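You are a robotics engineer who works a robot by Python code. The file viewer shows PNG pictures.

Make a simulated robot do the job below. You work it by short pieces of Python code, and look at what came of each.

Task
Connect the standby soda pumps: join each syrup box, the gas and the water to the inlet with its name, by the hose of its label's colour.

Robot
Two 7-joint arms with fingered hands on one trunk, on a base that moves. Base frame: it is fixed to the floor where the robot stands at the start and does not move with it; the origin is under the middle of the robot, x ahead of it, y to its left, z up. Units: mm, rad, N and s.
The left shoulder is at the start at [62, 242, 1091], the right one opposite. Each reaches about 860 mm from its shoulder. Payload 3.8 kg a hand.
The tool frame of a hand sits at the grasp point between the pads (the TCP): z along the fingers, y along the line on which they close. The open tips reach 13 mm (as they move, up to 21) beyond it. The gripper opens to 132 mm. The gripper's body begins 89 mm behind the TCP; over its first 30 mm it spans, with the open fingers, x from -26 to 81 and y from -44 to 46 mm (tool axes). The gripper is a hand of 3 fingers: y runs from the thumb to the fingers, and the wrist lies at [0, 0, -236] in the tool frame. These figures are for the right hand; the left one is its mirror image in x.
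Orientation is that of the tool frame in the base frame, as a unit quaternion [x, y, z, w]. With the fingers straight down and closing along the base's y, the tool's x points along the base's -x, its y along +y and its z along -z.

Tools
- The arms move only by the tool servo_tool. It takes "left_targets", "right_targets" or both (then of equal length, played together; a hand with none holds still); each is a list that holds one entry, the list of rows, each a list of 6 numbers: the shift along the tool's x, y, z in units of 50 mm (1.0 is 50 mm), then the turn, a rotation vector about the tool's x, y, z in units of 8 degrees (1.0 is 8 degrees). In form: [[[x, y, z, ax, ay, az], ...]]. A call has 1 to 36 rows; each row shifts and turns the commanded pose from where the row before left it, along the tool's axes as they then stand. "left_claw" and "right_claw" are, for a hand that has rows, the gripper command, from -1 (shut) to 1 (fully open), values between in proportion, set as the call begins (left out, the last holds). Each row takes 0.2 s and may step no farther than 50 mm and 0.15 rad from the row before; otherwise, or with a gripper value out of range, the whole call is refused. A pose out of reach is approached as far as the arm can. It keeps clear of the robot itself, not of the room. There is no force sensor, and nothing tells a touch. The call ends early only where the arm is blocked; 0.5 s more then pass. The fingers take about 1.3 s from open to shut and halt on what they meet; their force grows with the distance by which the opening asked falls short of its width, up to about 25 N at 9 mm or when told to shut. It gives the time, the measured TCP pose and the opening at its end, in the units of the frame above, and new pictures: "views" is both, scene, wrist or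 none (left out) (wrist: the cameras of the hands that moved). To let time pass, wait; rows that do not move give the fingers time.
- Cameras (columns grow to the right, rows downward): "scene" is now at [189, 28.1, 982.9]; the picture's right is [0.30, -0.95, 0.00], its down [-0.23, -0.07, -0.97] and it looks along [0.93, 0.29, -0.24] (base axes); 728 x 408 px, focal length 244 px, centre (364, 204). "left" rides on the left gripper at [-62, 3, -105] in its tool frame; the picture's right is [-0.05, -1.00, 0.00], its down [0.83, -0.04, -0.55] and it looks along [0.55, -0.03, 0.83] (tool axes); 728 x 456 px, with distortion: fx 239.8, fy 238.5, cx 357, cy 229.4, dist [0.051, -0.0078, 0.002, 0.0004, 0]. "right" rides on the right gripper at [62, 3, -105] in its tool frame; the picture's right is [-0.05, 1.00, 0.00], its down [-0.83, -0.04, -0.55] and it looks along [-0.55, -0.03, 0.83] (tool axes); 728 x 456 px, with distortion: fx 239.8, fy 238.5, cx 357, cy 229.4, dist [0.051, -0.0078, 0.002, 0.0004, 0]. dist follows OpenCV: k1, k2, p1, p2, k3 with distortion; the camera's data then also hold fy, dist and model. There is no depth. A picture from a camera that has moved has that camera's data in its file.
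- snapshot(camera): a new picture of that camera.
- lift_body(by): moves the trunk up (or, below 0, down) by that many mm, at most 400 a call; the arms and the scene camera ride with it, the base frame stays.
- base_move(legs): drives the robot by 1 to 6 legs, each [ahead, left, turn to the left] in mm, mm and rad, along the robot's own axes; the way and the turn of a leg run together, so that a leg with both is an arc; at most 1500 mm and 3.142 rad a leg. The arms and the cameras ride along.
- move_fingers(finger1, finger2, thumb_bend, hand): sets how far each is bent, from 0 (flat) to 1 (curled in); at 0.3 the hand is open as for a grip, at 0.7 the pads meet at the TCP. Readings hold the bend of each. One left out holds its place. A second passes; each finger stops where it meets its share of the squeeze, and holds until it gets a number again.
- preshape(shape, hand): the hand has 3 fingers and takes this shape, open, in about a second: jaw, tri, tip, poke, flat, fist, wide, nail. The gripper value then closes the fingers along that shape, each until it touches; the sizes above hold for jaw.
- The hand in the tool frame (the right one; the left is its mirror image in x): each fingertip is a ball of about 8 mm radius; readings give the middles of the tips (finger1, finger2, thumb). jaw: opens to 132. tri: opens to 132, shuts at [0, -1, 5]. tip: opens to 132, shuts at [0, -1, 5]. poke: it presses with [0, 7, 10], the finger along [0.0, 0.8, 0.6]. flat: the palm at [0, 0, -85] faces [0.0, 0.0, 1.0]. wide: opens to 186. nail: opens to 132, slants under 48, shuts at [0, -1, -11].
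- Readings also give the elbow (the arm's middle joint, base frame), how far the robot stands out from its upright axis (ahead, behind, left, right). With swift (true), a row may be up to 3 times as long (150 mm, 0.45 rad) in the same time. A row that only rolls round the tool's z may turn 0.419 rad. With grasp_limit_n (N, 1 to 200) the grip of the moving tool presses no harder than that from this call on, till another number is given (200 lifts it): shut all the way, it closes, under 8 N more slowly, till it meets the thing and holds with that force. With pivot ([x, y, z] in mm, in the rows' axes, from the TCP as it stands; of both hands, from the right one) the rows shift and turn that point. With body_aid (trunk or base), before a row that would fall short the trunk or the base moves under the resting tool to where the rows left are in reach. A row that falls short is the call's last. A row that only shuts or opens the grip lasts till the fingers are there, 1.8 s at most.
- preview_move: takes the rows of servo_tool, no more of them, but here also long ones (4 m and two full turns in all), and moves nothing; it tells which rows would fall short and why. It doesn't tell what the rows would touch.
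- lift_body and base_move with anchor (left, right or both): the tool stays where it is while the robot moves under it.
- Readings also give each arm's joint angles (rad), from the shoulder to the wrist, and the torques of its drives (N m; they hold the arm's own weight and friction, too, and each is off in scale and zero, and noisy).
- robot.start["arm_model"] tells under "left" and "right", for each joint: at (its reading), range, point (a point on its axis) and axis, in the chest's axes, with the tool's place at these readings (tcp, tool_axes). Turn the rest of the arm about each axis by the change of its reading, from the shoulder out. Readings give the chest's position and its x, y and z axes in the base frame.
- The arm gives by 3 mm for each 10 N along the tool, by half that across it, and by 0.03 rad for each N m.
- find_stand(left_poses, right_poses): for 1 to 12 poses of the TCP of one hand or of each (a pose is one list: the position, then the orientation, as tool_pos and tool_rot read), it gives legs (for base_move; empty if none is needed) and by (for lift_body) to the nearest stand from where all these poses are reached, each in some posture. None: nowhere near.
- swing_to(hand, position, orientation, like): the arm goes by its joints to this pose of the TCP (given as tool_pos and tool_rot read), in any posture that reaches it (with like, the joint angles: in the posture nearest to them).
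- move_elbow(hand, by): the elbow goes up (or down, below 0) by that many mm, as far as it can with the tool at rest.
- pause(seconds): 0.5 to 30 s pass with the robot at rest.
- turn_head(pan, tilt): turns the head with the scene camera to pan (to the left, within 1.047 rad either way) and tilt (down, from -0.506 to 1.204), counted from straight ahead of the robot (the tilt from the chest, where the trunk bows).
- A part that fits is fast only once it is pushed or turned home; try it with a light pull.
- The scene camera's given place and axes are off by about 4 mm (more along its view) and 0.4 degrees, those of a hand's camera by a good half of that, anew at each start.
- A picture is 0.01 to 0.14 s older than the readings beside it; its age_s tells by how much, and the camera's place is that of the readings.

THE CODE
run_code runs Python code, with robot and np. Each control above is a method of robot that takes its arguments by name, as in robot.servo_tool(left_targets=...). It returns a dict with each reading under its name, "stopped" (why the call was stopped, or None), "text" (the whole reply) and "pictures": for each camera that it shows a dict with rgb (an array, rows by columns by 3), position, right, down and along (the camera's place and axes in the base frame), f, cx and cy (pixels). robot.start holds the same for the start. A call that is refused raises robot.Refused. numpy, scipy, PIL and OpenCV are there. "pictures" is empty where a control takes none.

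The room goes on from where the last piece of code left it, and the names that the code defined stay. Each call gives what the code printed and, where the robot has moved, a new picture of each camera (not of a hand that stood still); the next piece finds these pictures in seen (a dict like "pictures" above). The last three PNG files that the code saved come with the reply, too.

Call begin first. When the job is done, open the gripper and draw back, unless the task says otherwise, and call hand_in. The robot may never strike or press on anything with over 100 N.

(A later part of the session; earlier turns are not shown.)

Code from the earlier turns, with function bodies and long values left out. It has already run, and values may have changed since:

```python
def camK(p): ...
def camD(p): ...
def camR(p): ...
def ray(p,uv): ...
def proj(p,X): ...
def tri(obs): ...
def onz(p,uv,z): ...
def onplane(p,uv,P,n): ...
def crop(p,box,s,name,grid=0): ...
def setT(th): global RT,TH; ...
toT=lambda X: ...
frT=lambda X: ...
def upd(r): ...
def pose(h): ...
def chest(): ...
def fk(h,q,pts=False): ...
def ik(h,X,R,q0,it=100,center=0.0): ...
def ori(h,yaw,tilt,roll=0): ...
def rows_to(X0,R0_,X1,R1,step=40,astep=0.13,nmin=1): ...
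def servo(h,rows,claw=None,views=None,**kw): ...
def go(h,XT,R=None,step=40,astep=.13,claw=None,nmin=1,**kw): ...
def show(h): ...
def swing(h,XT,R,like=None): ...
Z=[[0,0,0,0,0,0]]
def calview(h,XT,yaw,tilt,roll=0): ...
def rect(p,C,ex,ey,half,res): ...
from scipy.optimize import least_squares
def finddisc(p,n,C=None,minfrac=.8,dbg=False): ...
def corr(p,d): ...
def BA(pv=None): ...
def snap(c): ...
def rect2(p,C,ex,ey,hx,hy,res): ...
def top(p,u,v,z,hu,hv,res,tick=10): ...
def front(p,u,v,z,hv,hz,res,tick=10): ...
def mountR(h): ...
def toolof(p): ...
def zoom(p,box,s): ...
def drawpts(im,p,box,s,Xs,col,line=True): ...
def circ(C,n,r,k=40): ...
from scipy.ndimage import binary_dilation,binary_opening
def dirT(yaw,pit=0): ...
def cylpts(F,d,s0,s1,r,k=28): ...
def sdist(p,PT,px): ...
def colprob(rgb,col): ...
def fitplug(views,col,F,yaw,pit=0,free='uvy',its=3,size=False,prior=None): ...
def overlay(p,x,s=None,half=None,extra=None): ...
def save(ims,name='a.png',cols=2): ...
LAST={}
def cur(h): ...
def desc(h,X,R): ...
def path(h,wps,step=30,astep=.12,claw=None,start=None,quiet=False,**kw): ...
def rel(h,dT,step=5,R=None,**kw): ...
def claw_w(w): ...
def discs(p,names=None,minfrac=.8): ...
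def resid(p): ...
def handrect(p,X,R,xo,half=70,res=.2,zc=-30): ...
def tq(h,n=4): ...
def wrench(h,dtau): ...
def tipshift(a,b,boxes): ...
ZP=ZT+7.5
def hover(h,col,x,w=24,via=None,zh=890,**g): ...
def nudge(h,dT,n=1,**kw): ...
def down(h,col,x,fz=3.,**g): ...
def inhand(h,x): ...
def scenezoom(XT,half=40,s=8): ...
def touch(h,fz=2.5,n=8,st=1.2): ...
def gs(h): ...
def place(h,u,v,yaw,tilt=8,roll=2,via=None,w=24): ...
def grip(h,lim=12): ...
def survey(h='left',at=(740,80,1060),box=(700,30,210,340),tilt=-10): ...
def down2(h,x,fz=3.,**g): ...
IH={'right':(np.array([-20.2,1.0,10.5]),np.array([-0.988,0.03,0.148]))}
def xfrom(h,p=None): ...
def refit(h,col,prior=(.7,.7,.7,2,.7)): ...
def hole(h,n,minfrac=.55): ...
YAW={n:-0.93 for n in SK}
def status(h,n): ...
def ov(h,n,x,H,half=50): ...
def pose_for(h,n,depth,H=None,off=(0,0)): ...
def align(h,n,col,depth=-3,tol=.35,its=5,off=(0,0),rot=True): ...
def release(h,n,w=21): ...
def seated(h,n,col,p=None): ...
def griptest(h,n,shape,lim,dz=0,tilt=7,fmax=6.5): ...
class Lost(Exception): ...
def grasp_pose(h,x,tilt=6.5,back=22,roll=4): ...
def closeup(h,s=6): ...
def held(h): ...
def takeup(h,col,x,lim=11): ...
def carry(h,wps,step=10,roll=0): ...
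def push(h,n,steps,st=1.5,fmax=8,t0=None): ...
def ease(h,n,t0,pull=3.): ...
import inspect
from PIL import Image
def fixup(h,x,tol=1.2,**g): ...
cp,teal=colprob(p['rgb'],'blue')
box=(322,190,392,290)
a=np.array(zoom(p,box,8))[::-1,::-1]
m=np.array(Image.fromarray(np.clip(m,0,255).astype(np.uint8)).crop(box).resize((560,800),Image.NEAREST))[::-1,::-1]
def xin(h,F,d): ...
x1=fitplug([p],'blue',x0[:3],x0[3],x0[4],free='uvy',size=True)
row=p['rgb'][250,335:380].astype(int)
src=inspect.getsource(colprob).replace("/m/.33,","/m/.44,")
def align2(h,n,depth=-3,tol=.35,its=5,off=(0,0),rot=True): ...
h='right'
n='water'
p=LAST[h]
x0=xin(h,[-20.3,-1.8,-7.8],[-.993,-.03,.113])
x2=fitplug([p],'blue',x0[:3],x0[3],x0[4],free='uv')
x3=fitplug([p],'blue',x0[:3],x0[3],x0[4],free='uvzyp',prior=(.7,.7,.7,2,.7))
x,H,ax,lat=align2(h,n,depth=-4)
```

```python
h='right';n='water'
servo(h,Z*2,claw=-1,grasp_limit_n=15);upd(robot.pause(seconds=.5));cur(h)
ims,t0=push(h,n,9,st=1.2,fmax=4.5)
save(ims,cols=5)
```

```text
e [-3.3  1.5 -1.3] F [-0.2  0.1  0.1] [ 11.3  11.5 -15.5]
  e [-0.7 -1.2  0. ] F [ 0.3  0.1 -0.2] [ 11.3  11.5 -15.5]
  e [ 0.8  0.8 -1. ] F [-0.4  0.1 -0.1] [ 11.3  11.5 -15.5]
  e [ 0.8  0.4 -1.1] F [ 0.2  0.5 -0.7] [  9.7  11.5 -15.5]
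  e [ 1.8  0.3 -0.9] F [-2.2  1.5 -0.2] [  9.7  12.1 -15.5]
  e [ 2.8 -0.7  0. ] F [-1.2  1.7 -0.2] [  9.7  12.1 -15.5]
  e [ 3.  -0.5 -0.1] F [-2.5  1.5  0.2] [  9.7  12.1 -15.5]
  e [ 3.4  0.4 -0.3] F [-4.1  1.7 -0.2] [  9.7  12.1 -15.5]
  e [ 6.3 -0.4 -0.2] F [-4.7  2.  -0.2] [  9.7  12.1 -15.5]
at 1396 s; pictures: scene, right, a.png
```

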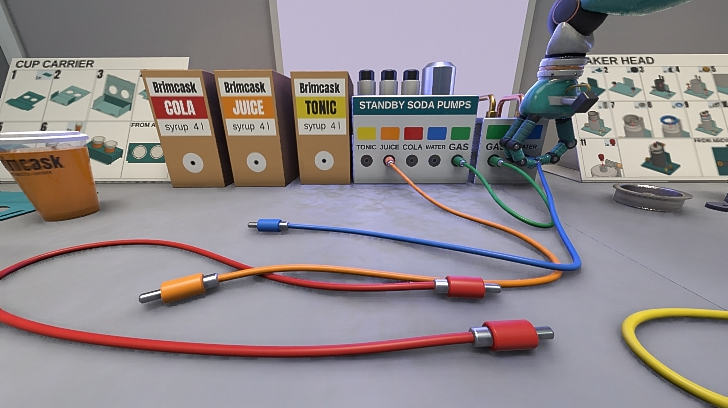

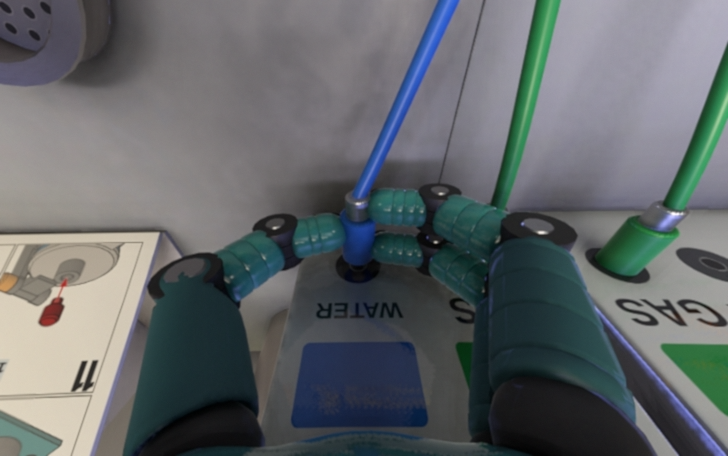

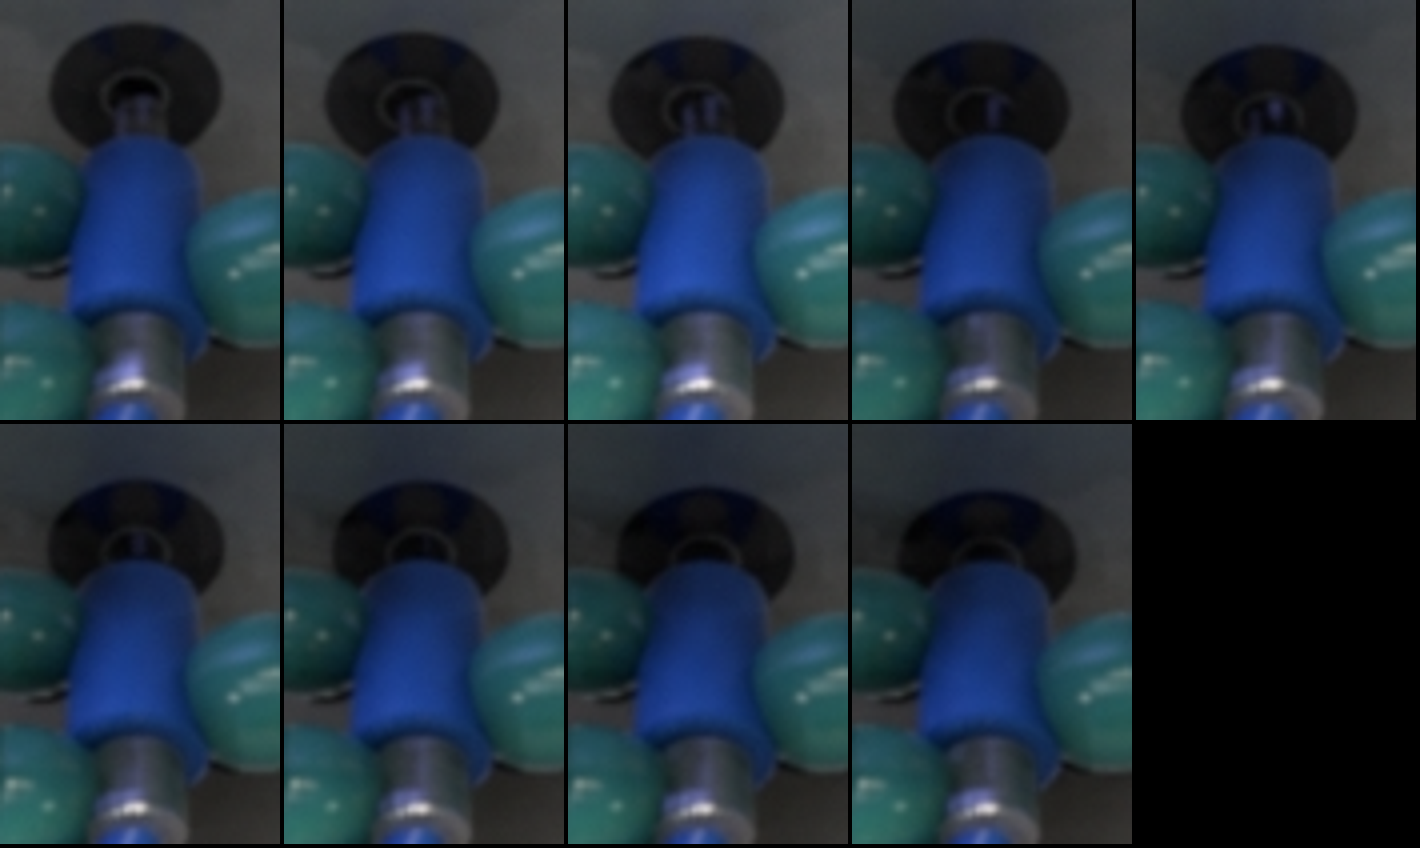

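```python
h='right';n='water'
ims,t0=push(h,n,16,fmax=16.5,t0=t0)
save(ims,cols=6)
```

```text
e [7.8 0.1 0.1] F [-2.8  2.3 -0.2] [  9.7  12.1 -15.5]
  e [7.5 0.8 1.4] F [-5.2  2.4 -0.6] [  9.7  12.1 -15.5]
  e [ 9.   0.6 -0.6] F [-6.8  1.8  0.3] [  9.7  12.1 -15.5]
  e [10.8  1.4 -1.1] F [-8.3  1.8  0.3] [  9.7  12.1 -15.5]
  e [11.1  1.5 -1.1] F [-9.2  1.5  0.3] [  9.7  12.1 -15.5]
  e [11.   2.3 -1.2] F [-11.5   2.   -0.2] [  9.7  11.6 -15.5]
  e [14.3  0.3  0.6] F [-9.1  1.8 -0.1] [  9.7  11.6 -15.5]
  e [15.1  0.2 -1.5] F [-11.6   2.2   0. ] [  9.7  11.6 -15.5]
  e [15.4  0.2 -1.6] F [-14.4   2.8  -0.1] [  9.7  11.6 -15.5]
  e [15.5  0.1 -1.8] F [-16.8   3.7   0.2] [  9.7  11.6 -15.5]
at 1415 s; pictures: scene, right, a.png
```

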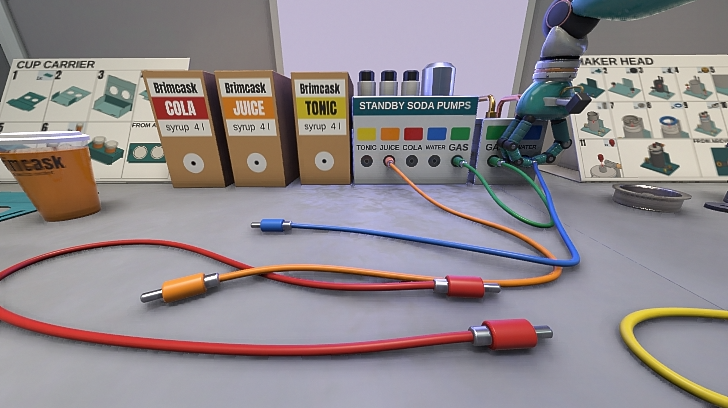

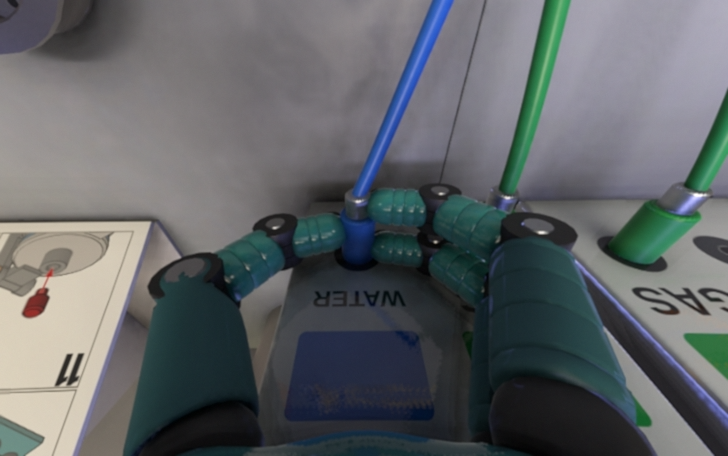

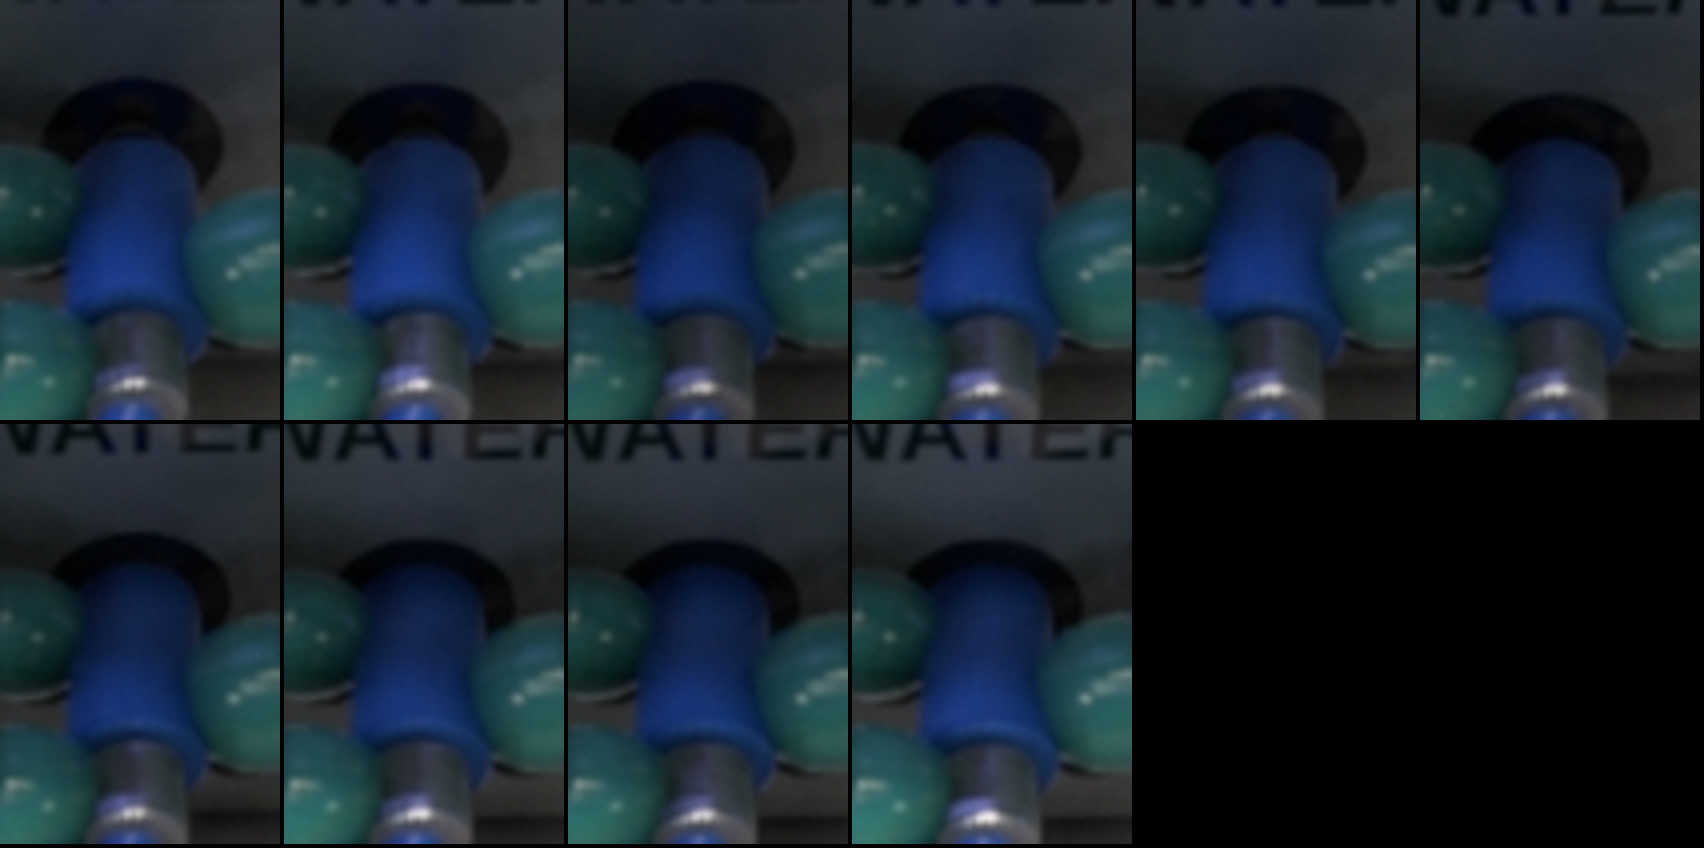

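```python
h='right';n='water'
ease(h,n,t0);release(h,n)
im=seated(h,n,'blue')
path(h,[([790,-300,960],ori(h,0,0)),([690,-60,1050],ori(h,30,-10))],claw=1,quiet=True)
save([im],'b.png')
save([top(LAST[h],700,-60,ZP,220,330,.42,50)])
```

```text
e [15.4 -0.1 -1.7] F [-17.2   3.6   0.2]
  e [15.7 -0.2 -1.2] F [-12.9   2.4   0.4]
  e [16.   0.6  0. ] F [-5.8  1.8  0.1]
  e [15.6  0.6  0.1] F [ 0.1  0.9 -0.8]
  e [13.3  1.4 -0.6] F [0.6 0.5 1.4]
  e [13.2  1.5 -0.7] F [3.3 0.2 0.2]
('w 21.6', array([ 17.9,  18.6, -20.3]), array([-10.5, -11.2, -12.4]), [0.69, 0.69, 0.53])
water disc True front face - socket [3.6 0.4 0. ]
at 1440 s; pictures: scene, right, b.png, a.png
```

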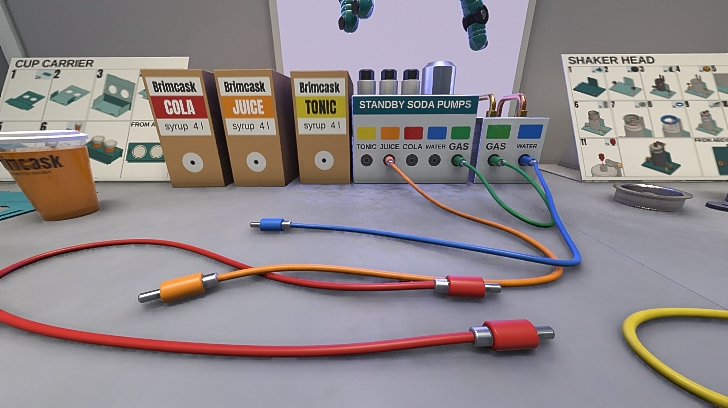

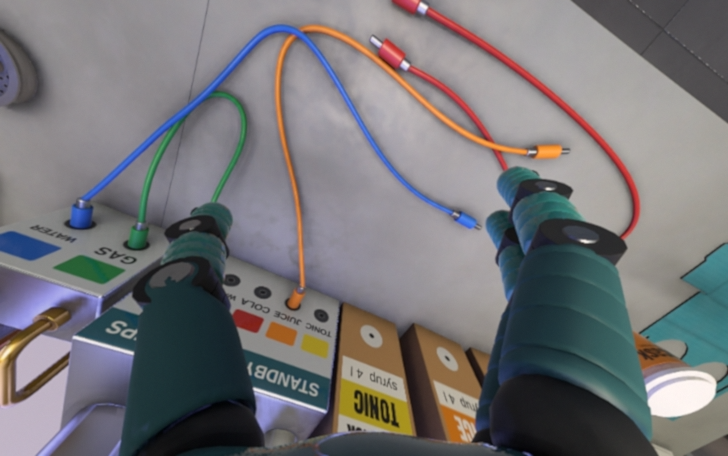

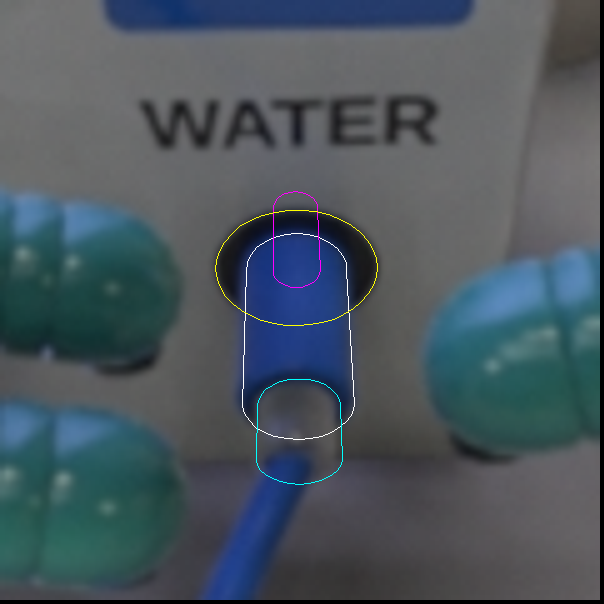

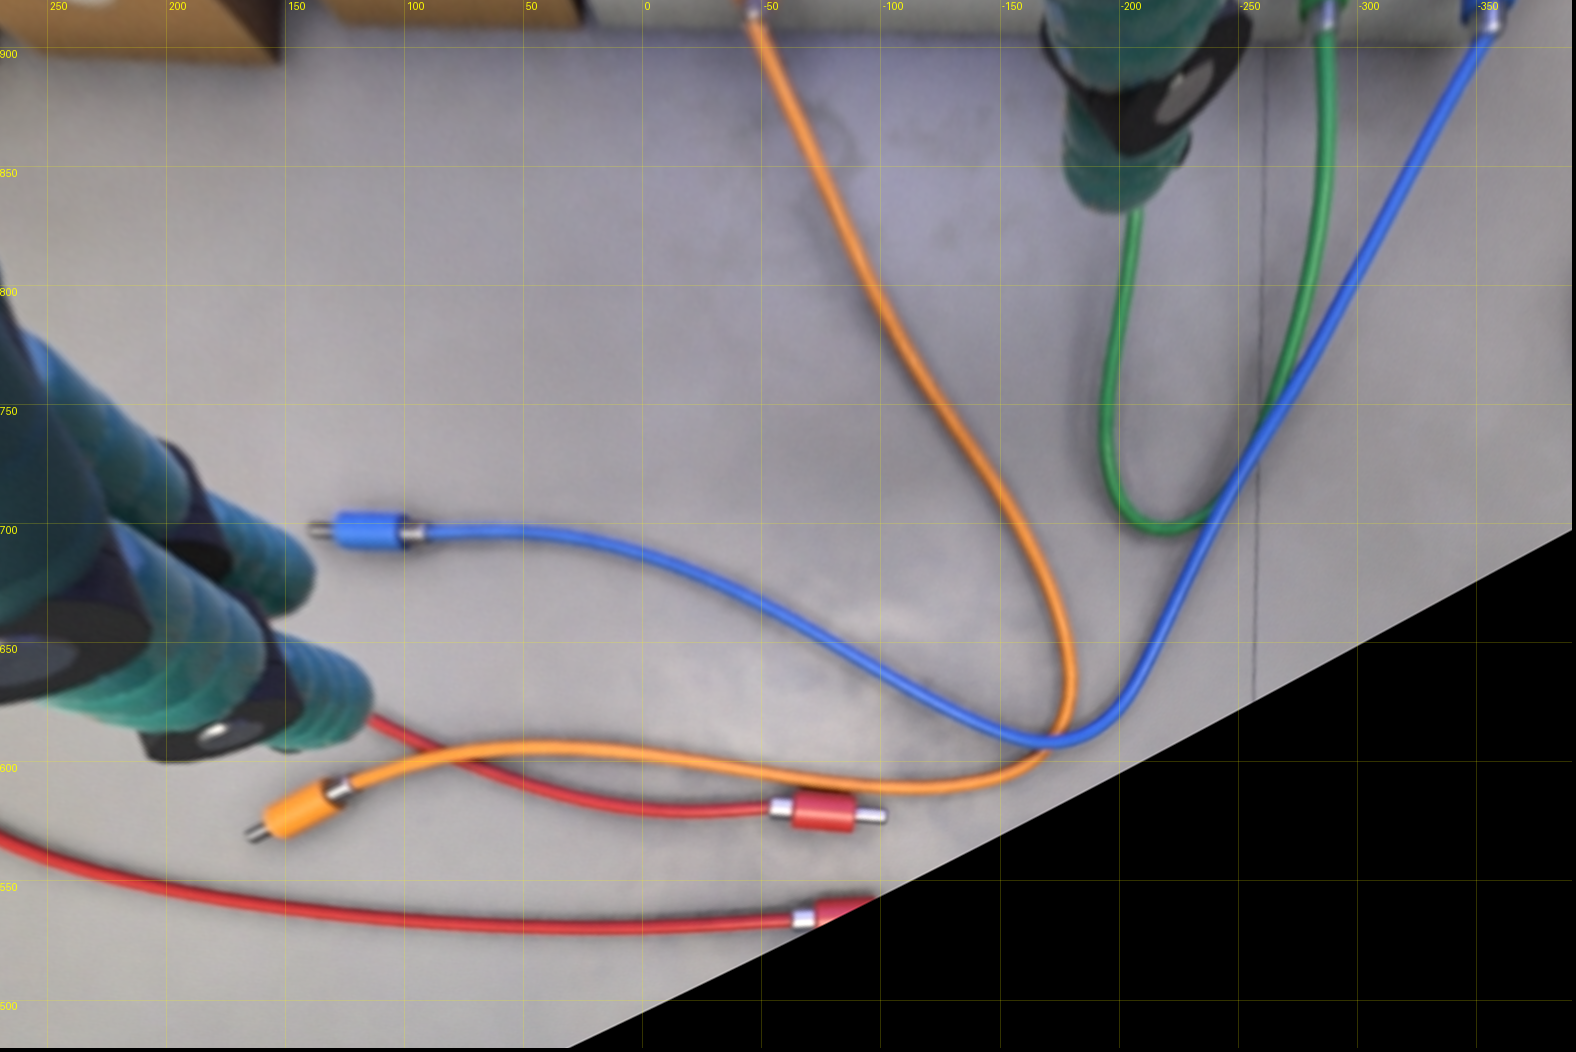

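```python
h='right'
x=fitplug([LAST[h]],'blue',[697,128,ZP],88);print(x[:5])
upd(robot.preshape(shape='nail',hand=h))
x=hover(h,'blue',x,w=24,zh=875)
ims=[overlay(LAST[h],x)]
x=down(h,'blue',x)
fixup(h,x)
P_tab=LAST[h]
ims+=[closeup(h,4),scenezoom(x[:3],50,5)]
save(ims)
```

```text
[697.884 125.226 848.9    88.088   0.   ]
right T [694.9 101.5 873.5] yaw 88.0 tilt 6.1 roll 4.2 w 24.1 err [-1.5 -3.  -1.5] q [2.021, 0.454, -1.375, 1.429, 1.724, -1.41, -1.716]
plug [694.9 125.7 848.9  88.5   0. ]
plug [695.2 123.  848.9  88.8   0. ]
  z 841.7 [-0.  -0.  -0.1]
  z 839.8 [ 0.2  0.4 -0.4]
  z 839.5 [ 0.5 -0.   2.2]
  z 838.3 [ 1.7 -0.6  6.2]
right T [695.  103.6 838.3] yaw 88.0 tilt 6.6 roll 3.4 w 24.7 target [693.9 102.3 838.1]
(array([694.42 , 101.8  , 838.157]), array([-0.143, -1.207,  6.08 ]))
right T [694.4 101.8 838.2] yaw 88.0 tilt 6.6 roll 3.4 w 25.0 target [693.9 102.3 838.1]
at 1470 s; pictures: scene, right, a.png
```

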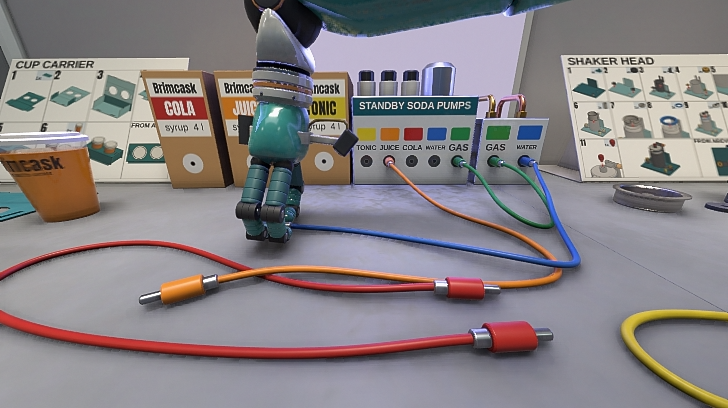

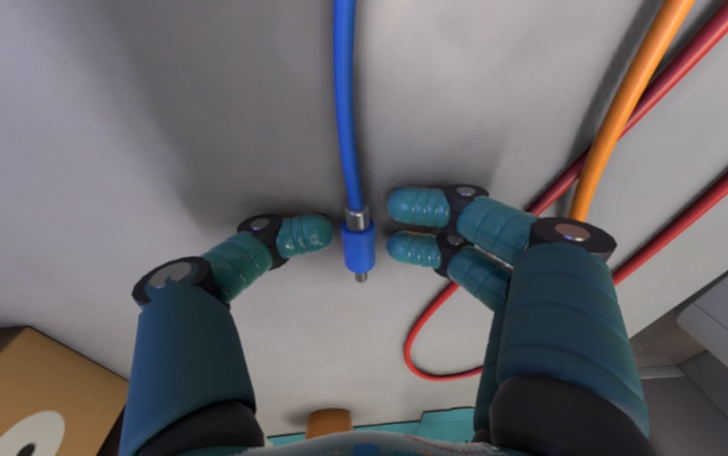

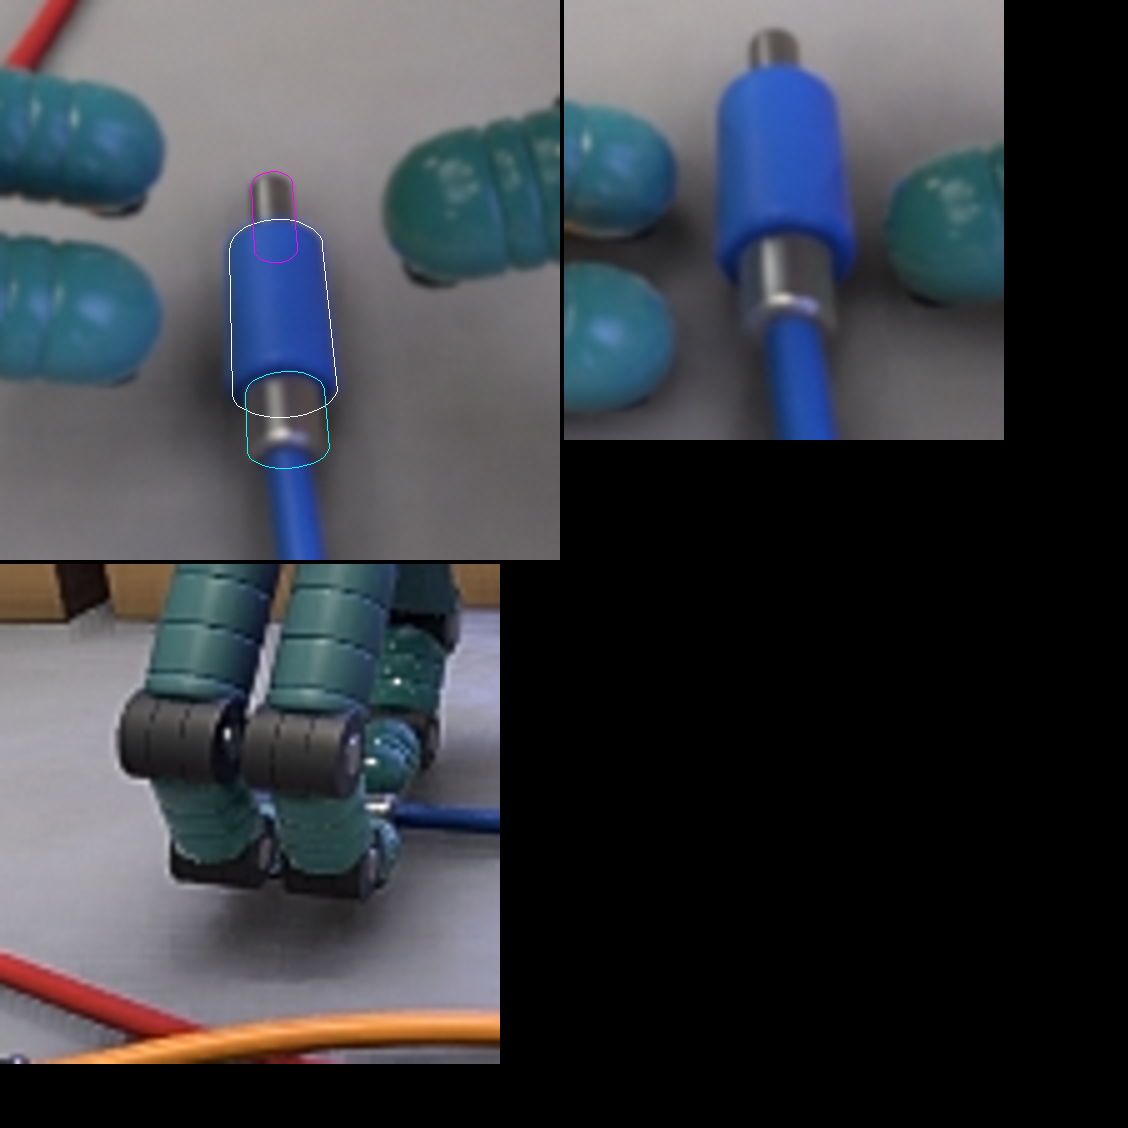

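```python
def tabfit(h,col,x):
    x2=fitplug([LAST[h]],col,[x[0],x[1],toT(toolof(LAST[h])[0])[2]+(ZP-838.4)],x[3]);F,d=inhand(h,x2);print('on table, in hand',F.round(1),d.round(3));return x2,F,d
h='right'
x2,F,d=tabfit(h,'blue',x)
save([overlay(LAST[h],x2,half=50,s=6)])
```

```text
on table, in hand [-25.   -0.3  -7.7] [-0.993  0.008  0.116]
at 1470 s; pictures: a.png
```

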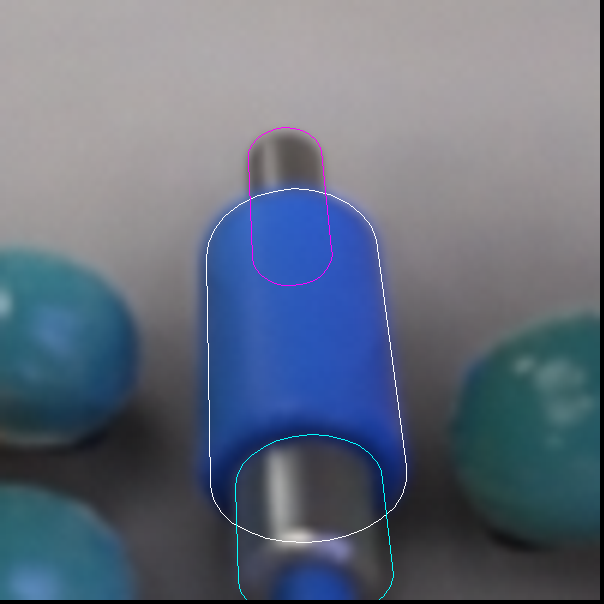

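```python
def fix2(h,col,x,want=21.3,tol=1.1):
    sx=-1 if h=='right' else 1
    for i in range(3):
        x2,F,d=tabfit(h,col,x);x=x2
        e=np.array([F[0]-sx*want,F[1]+.7,0])
        if abs(e[0])<tol and abs(e[1])<1.8:break
        eT=toT(toolof(LAST[h])[1]@e);eT[2]=0
        nudge(h,[0,0,2.8]);nudge(h,eT*.9,2);print(touch(h,fz=2.,n=6,st=1.))
    return x
def takeup2(h,col,x,lim=11):
    x,F,d=tabfit(h,col,x)
    servo(h,Z*3,claw=-1,grasp_limit_n=5);upd(robot.pause(seconds=.7))
    servo(h,Z*2,claw=-1,grasp_limit_n=lim);upd(robot.pause(seconds=.5));cur(h);a=gs(h)
    F[1]=-1.5;d[1]=-.03;IH[h]=(F,d/np.linalg.norm(d))
    nudge(h,[0,0,14],4);print('grip',a,'->',gs(h))
    if not held(h):raise Lost()
    return refit2(h,col)
def refit2(h,col):
    # keeps the height of the plug in the hand; fits its place along and across, and a little its yaw
    X,R=toolof(LAST[h]);x0=xfrom(h)
    x=fitplug([LAST[h]],col,x0[:3],x0[3],x0[4],free='uvy',prior=(2,2,2,.8,1));IH[h]=inhand(h,x);print('in hand',IH[h][0].round(1),IH[h][1].round(3));return x[:5]
h='right'
x=fix2(h,'blue',x2)
ims=[overlay(LAST[h],x,half=50,s=6)]
try:
    x=takeup2(h,'blue',x);ims+=[overlay(LAST[h],x,half=50,s=6)]
except Lost: print('lost')
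save(ims)
```

```text
on table, in hand [-25.   -0.3  -7.7] [-0.993  0.008  0.116]
(array([693.045, 106.513, 838.448]), array([-0.245, -0.149,  2.76 ]))
on table, in hand [-20.8  -1.9  -8.3] [-0.993  0.011  0.115]
on table, in hand [-20.8  -1.9  -8.3] [-0.993  0.011  0.115]
grip ('w 9.6', array([ 11.3,  12. , -14.6]), array([-11.4, -11.7, -13. ]), [0.73, 0.73, 0.56]) -> ('w 9.2', array([ 11.3,  12. , -16. ]), array([-11.4, -11.7, -11.8]), [0.73, 0.73, 0.56])
in hand [-23.1  -2.7  -8.1] [-0.992 -0.064  0.112]
at 1484 s; pictures: scene, right, a.png
```

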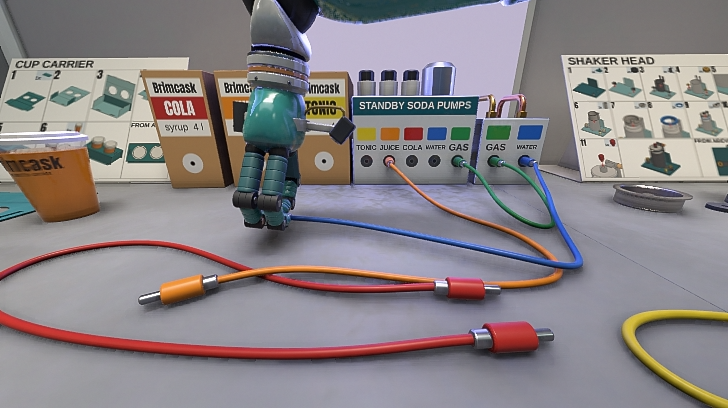

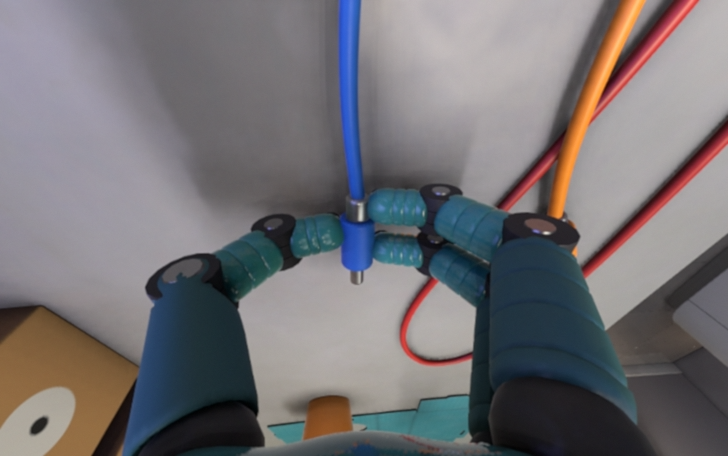

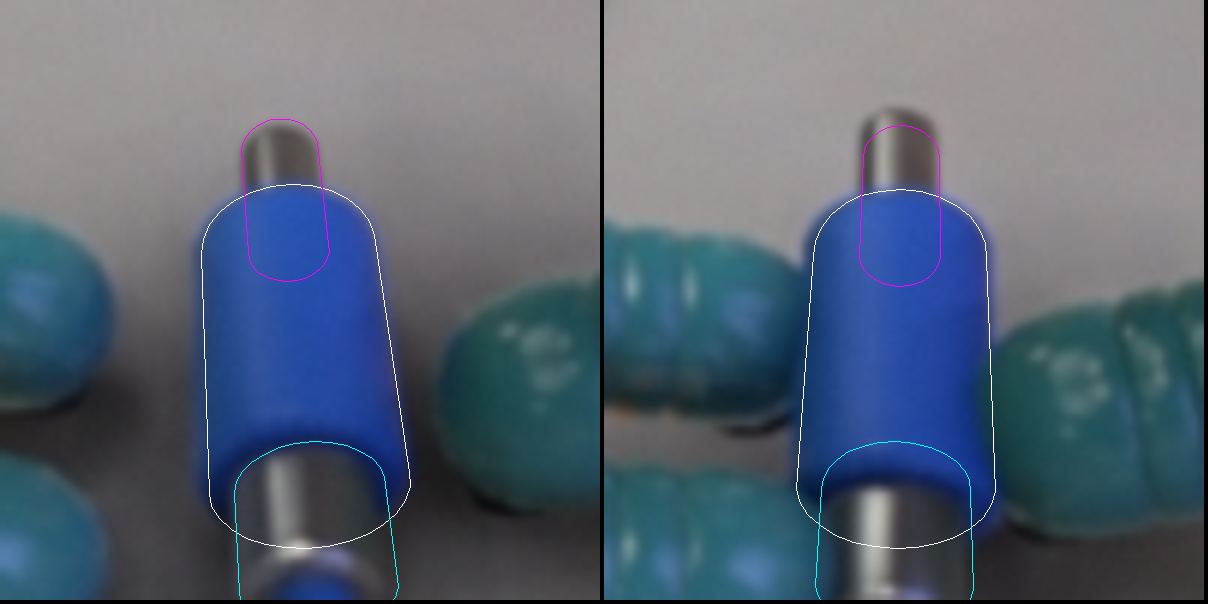

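```python
def fit3(h,col,p=None,zc=None,set_=True,r=7.75,sz=.5,verbose=True):
    p=p or LAST[h];X,R=toolof(p);sx=-1 if h=='right' else 1
    F0,d0=IH[h];t=(sx*4-F0[0])/d0[0];C0=F0+d0*t   # point of the axis 4 mm ahead of the TCP
    zc=ZC[h] if zc is None else zc
    def un(q):
        d=np.array([sx*np.cos(q[4])*np.cos(q[3]),np.cos(q[4])*np.sin(q[3]),np.sin(q[4])]);return np.array([sx*4,q[1],q[2]])+d*q[0],d
    q=np.array([-t,C0[1],zc,np.arctan2(d0[1],sx*d0[0]),np.arcsin(d0[2])]);q0=q.copy()
    cp,teal=colprob(p['rgb'],col)
    for it in range(3):
        F,d=un(q);Fw=toT(X+R@F);dw=toT(R@d);m=9 if it==0 else 5
        uv=proj(p,frT(cylpts(Fw,dw,-26,0,r)));x0,y0=(uv.min(0)-m).astype(int);x1,y1=(uv.max(0)+m).astype(int)
        gx,gy=np.meshgrid(np.arange(x0,x1+1),np.arange(y0,y1+1));px=np.c_[gx.ravel(),gy.ravel()]
        w=(sdist(p,cylpts(Fw,dw,-26,0,r),px)<m-1)&~binary_dilation(teal,iterations=1)[px[:,1],px[:,0]]
        w&=sdist(p,cylpts(Fw,dw,-70,-33,5.5),px)>0
        px=px[w];c=cp[px[:,1],px[:,0]];sig=1.5 if it==0 else .6
        S=lambda s:1/(1+np.exp(np.clip(s/sig,-30,30)))
        def res(q):
            F,d=un(q);Fw=toT(X+R@F);dw=toT(R@d)
            o=S(sdist(p,cylpts(Fw,dw,-26,0,r),px))*(1-S(sdist(p,cylpts(Fw,dw,-35,-26,5.3),px)))-c
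            return np.r_[o,(q[2]-zc)/sz*3,(q[3]-q0[3])/.03]
        q=least_squares(res,q,loss='soft_l1',f_scale=.3,max_nfev=40,x_scale=[1,1,1,.05,.05]).x
    F,d=un(q)
    if verbose:print('fit3 F',F.round(1),'len %.1f y %.1f z %.1f yaw %.1f pitch(tool) %.1f'%(q[0],q[1],q[2],np.degrees(q[3]),np.degrees(q[4])))
    if set_:IH[h]=(F,d)
    return xin(h,F,d) if p is LAST[h] else (F,d)
ZC={'right':-10.3,'left':-10.3}
h='right'
keep=IH[h]
IH[h]=(np.array([-25,-.3,-7.7]),np.array([-.993,.008,.116]));fit3(h,'blue',p=P_tab,zc=-10.1,set_=False)
IH[h]=keep
x=fit3(h,'blue');print(x)
save([overlay(LAST[h],x,half=50,s=6)])
```

```text
fit3 F [-24.7  -0.4  -7.8] len 20.8 y -0.3 z -10.1 yaw -0.2 pitch(tool) 6.3
fit3 F [-21.1  -2.5 -10.8] len 17.2 y -1.3 z -10.3 yaw -4.1 pitch(tool) -1.7
[697.062 123.588 863.594  83.79    8.023]
at 1484 s; pictures: a.png
```

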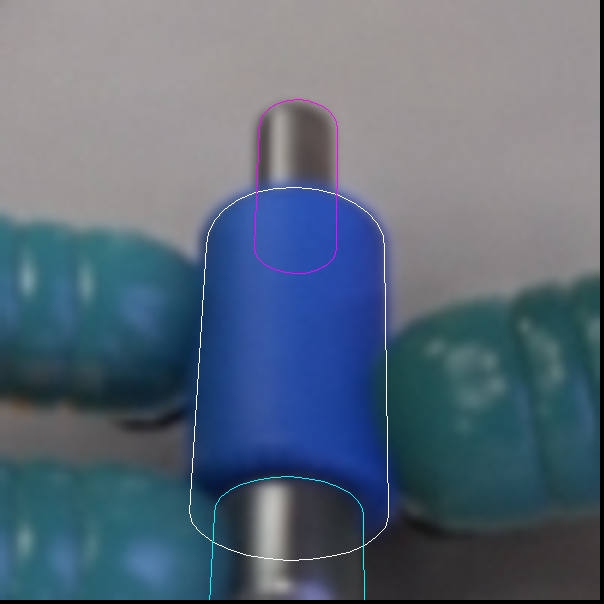

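```python
def takeup3(h,col,x,lim=11):
    x,F,d=tabfit(h,col,x);ZC[h]=float(F[2]+d[2]*((4*(-1 if h=='right' else 1))-F[0])/d[0])
    servo(h,Z*3,claw=-1,grasp_limit_n=5);upd(robot.pause(seconds=.7));cur(h)
    F[1]=-1.5;d[1]=-.03;IH[h]=(F,d/np.linalg.norm(d));fit3(h,col)
    servo(h,Z*2,claw=-1,grasp_limit_n=lim);upd(robot.pause(seconds=.5));cur(h);a=gs(h);fit3(h,col)
    nudge(h,[0,0,14],4);print('grip',a,'->',gs(h))
    if not held(h):raise Lost()
    return fit3(h,col)
h='right'
nudge(h,[0,0,-10],4);print(touch(h,fz=1.5,n=6,st=1.))
servo(h,Z*3,claw=claw_w(24));upd(robot.pause(seconds=.6));cur(h)
x=fix2(h,'blue',x,want=22.3)
ims=[overlay(LAST[h],x,half=50,s=6)]
try:
    x=takeup3(h,'blue',x);ims+=[overlay(LAST[h],x,half=50,s=6)]
except Lost: print('lost')
save(ims)
```

```text
(array([692.558, 107.536, 836.981]), array([0.592, 0.16 , 2.731]))
on table, in hand [-20.9  -1.5  -8.2] [-0.993  0.009  0.117]
(array([694.847, 104.246, 838.515]), array([0.347, 0.195, 2.64 ]))
on table, in hand [-23.1  -0.6  -8. ] [-0.993 -0.001  0.115]
on table, in hand [-23.1  -0.6  -8. ] [-0.993 -0.001  0.115]
fit3 F [-21.8  -2.4 -10.5] len 17.8 y -0.9 z -10.2 yaw -4.6 pitch(tool) -0.9
fit3 F [-21.8  -2.3 -10.6] len 17.9 y -0.8 z -10.2 yaw -4.6 pitch(tool) -1.2
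grip ('w 9.8', array([ 11.2,  11.7, -14.9]), array([-10.8, -10.9, -13. ]), [0.73, 0.73, 0.56]) -> ('w 10.0', array([ 11.2,  11.7, -14.9]), array([-10.8, -10.9, -13. ]), [0.73, 0.73, 0.56])
fit3 F [-21.7  -2.3 -10.6] len 17.8 y -0.9 z -10.2 yaw -4.7 pitch(tool) -1.4
at 1514 s; pictures: scene, right, a.png
```

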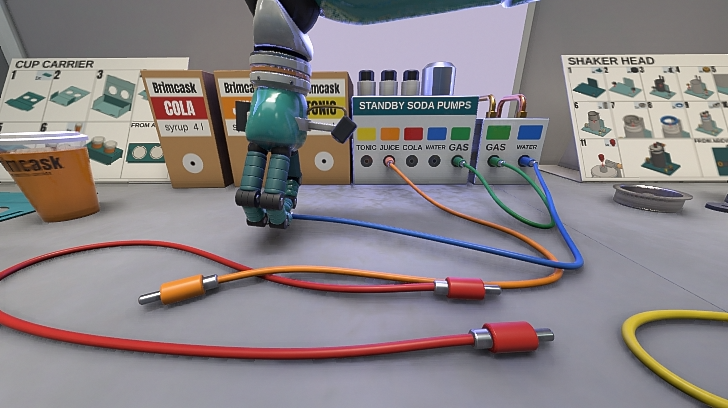

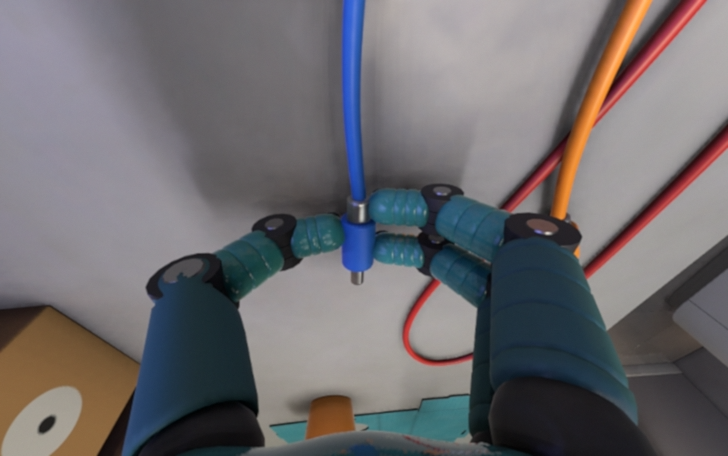

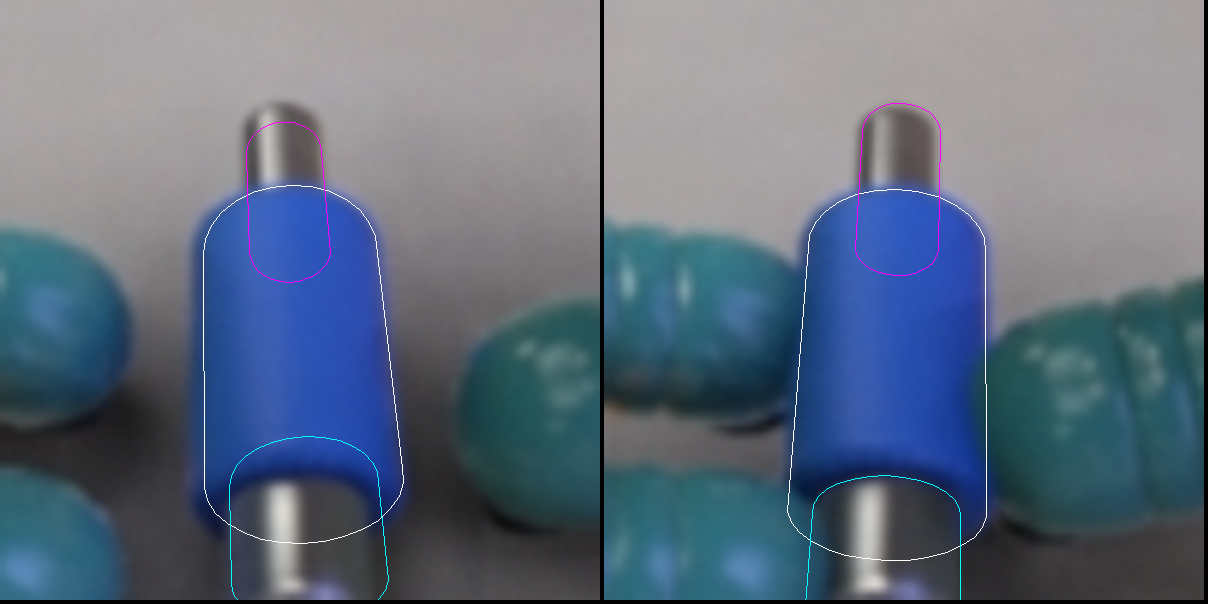

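```python
h='right'
nudge(h,[0,0,-10],4);print(touch(h,fz=1.5,n=6,st=1.))
servo(h,Z*3,claw=claw_w(24));upd(robot.pause(seconds=.6));cur(h)
x=fit3(h,'blue');print(x.round(1))
ims=[overlay(LAST[h],x,half=50,s=6)]
nudge(h,[0,0,5],2)
X,R=grasp_pose(h,x,tilt=13,back=22,roll=4)
path(h,[(X+[0,0,5],R,4)],astep=.04,start=toolof(LAST[h]))
print(touch(h,fz=1.8,n=8,st=1.2))
IH[h]=inhand(h,x);ZC[h]=float(IH[h][0][2]+IH[h][1][2]*(-4-IH[h][0][0])/IH[h][1][0]);print(IH[h],ZC[h])
x=fit3(h,'blue');print(x.round(1))
ims+=[overlay(LAST[h],x,half=50,s=6)]
save(ims)
```

```text
(array([694.87 , 104.307, 837.762]), array([0.781, 0.3  , 2.579]))
fit3 F [-20.3  -1.5 -10.6] len 16.3 y -1.0 z -10.2 yaw -1.6 pitch(tool) -1.4
[696.  122.4 851.2  86.2   7.8]
right T [693.3 103.4 845.9] yaw 85.2 tilt 13.0 roll 4.0 w 24.0 err [-0.6  0.4  1.5] q [1.922, 0.515, -1.368, 1.531, 1.644, -1.265, -1.658]
(array([695.634, 103.073, 839.208]), array([-0.218,  0.022,  3.81 ]))
(array([-21.472,   1.816,  -7.251]), array([-0.996,  0.014,  0.089])) -8.81671342658582
fit3 F [-22.1  -0.8  -7.1] len 18.2 y -1.0 z -8.8 yaw 0.5 pitch(tool) 5.4
[698.7 122.9 851.   85.9   7.6]
at 1550 s; pictures: scene, right, a.png
```

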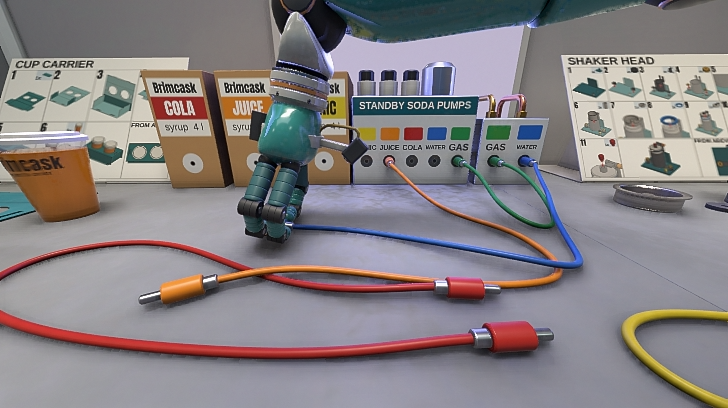

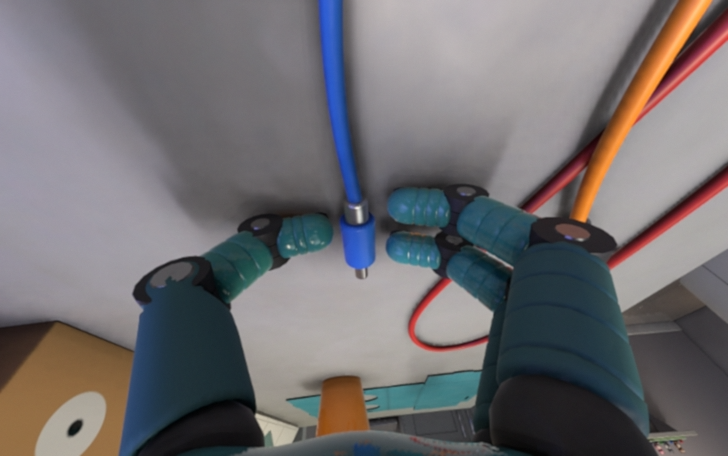

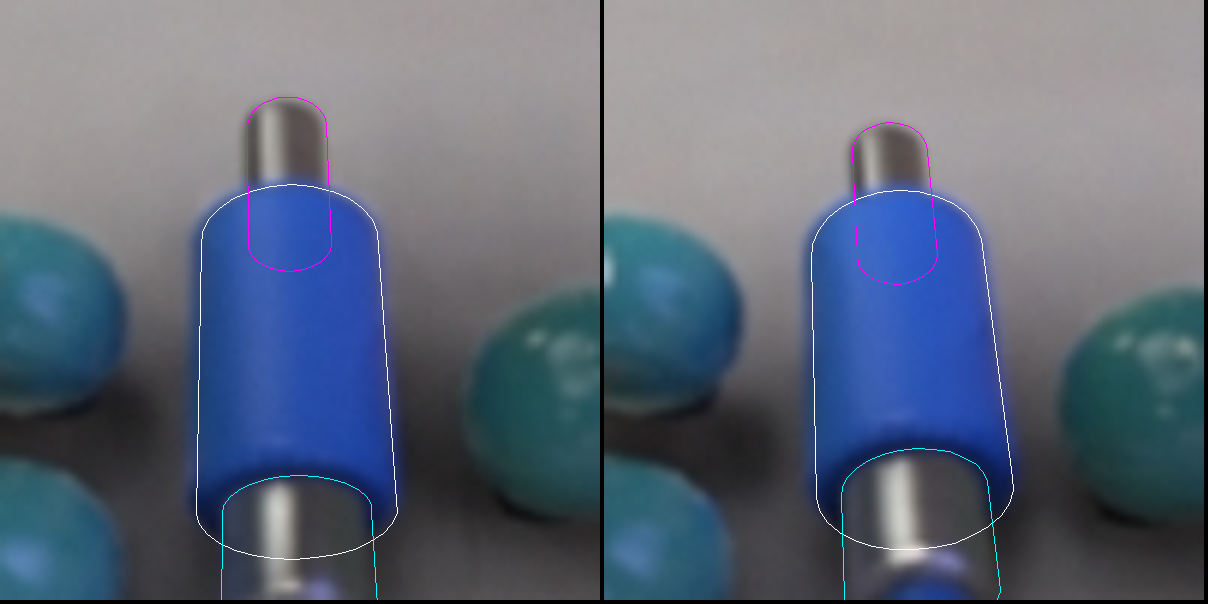

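```python
h='right';ZC[h]=-10.0
servo(h,Z*3,claw=-1,grasp_limit_n=5);upd(robot.pause(seconds=.7));cur(h);fit3(h,'blue')
servo(h,Z*2,claw=-1,grasp_limit_n=11);upd(robot.pause(seconds=.5));cur(h);fit3(h,'blue')
nudge(h,[0,0,14],4);print(gs(h),held(h));x=fit3(h,'blue')
save([overlay(LAST[h],x,half=50,s=6)])
```

```text
fit3 F [-21.   -0.7  -7.8] len 17.1 y -1.1 z -10.0 yaw 1.6 pitch(tool) 7.5
fit3 F [-21.1  -0.5  -7.8] len 17.3 y -0.8 z -10.0 yaw 1.1 pitch(tool) 7.2
('w 9.5', array([ 10.1,  12.5, -16. ]), array([-11. , -10.2, -11.7]), [0.74, 0.72, 0.56]) True
fit3 F [-20.9  -0.6  -8. ] len 17.0 y -1.0 z -10.0 yaw 1.2 pitch(tool) 6.8
at 1555 s; pictures: scene, right, a.png
```

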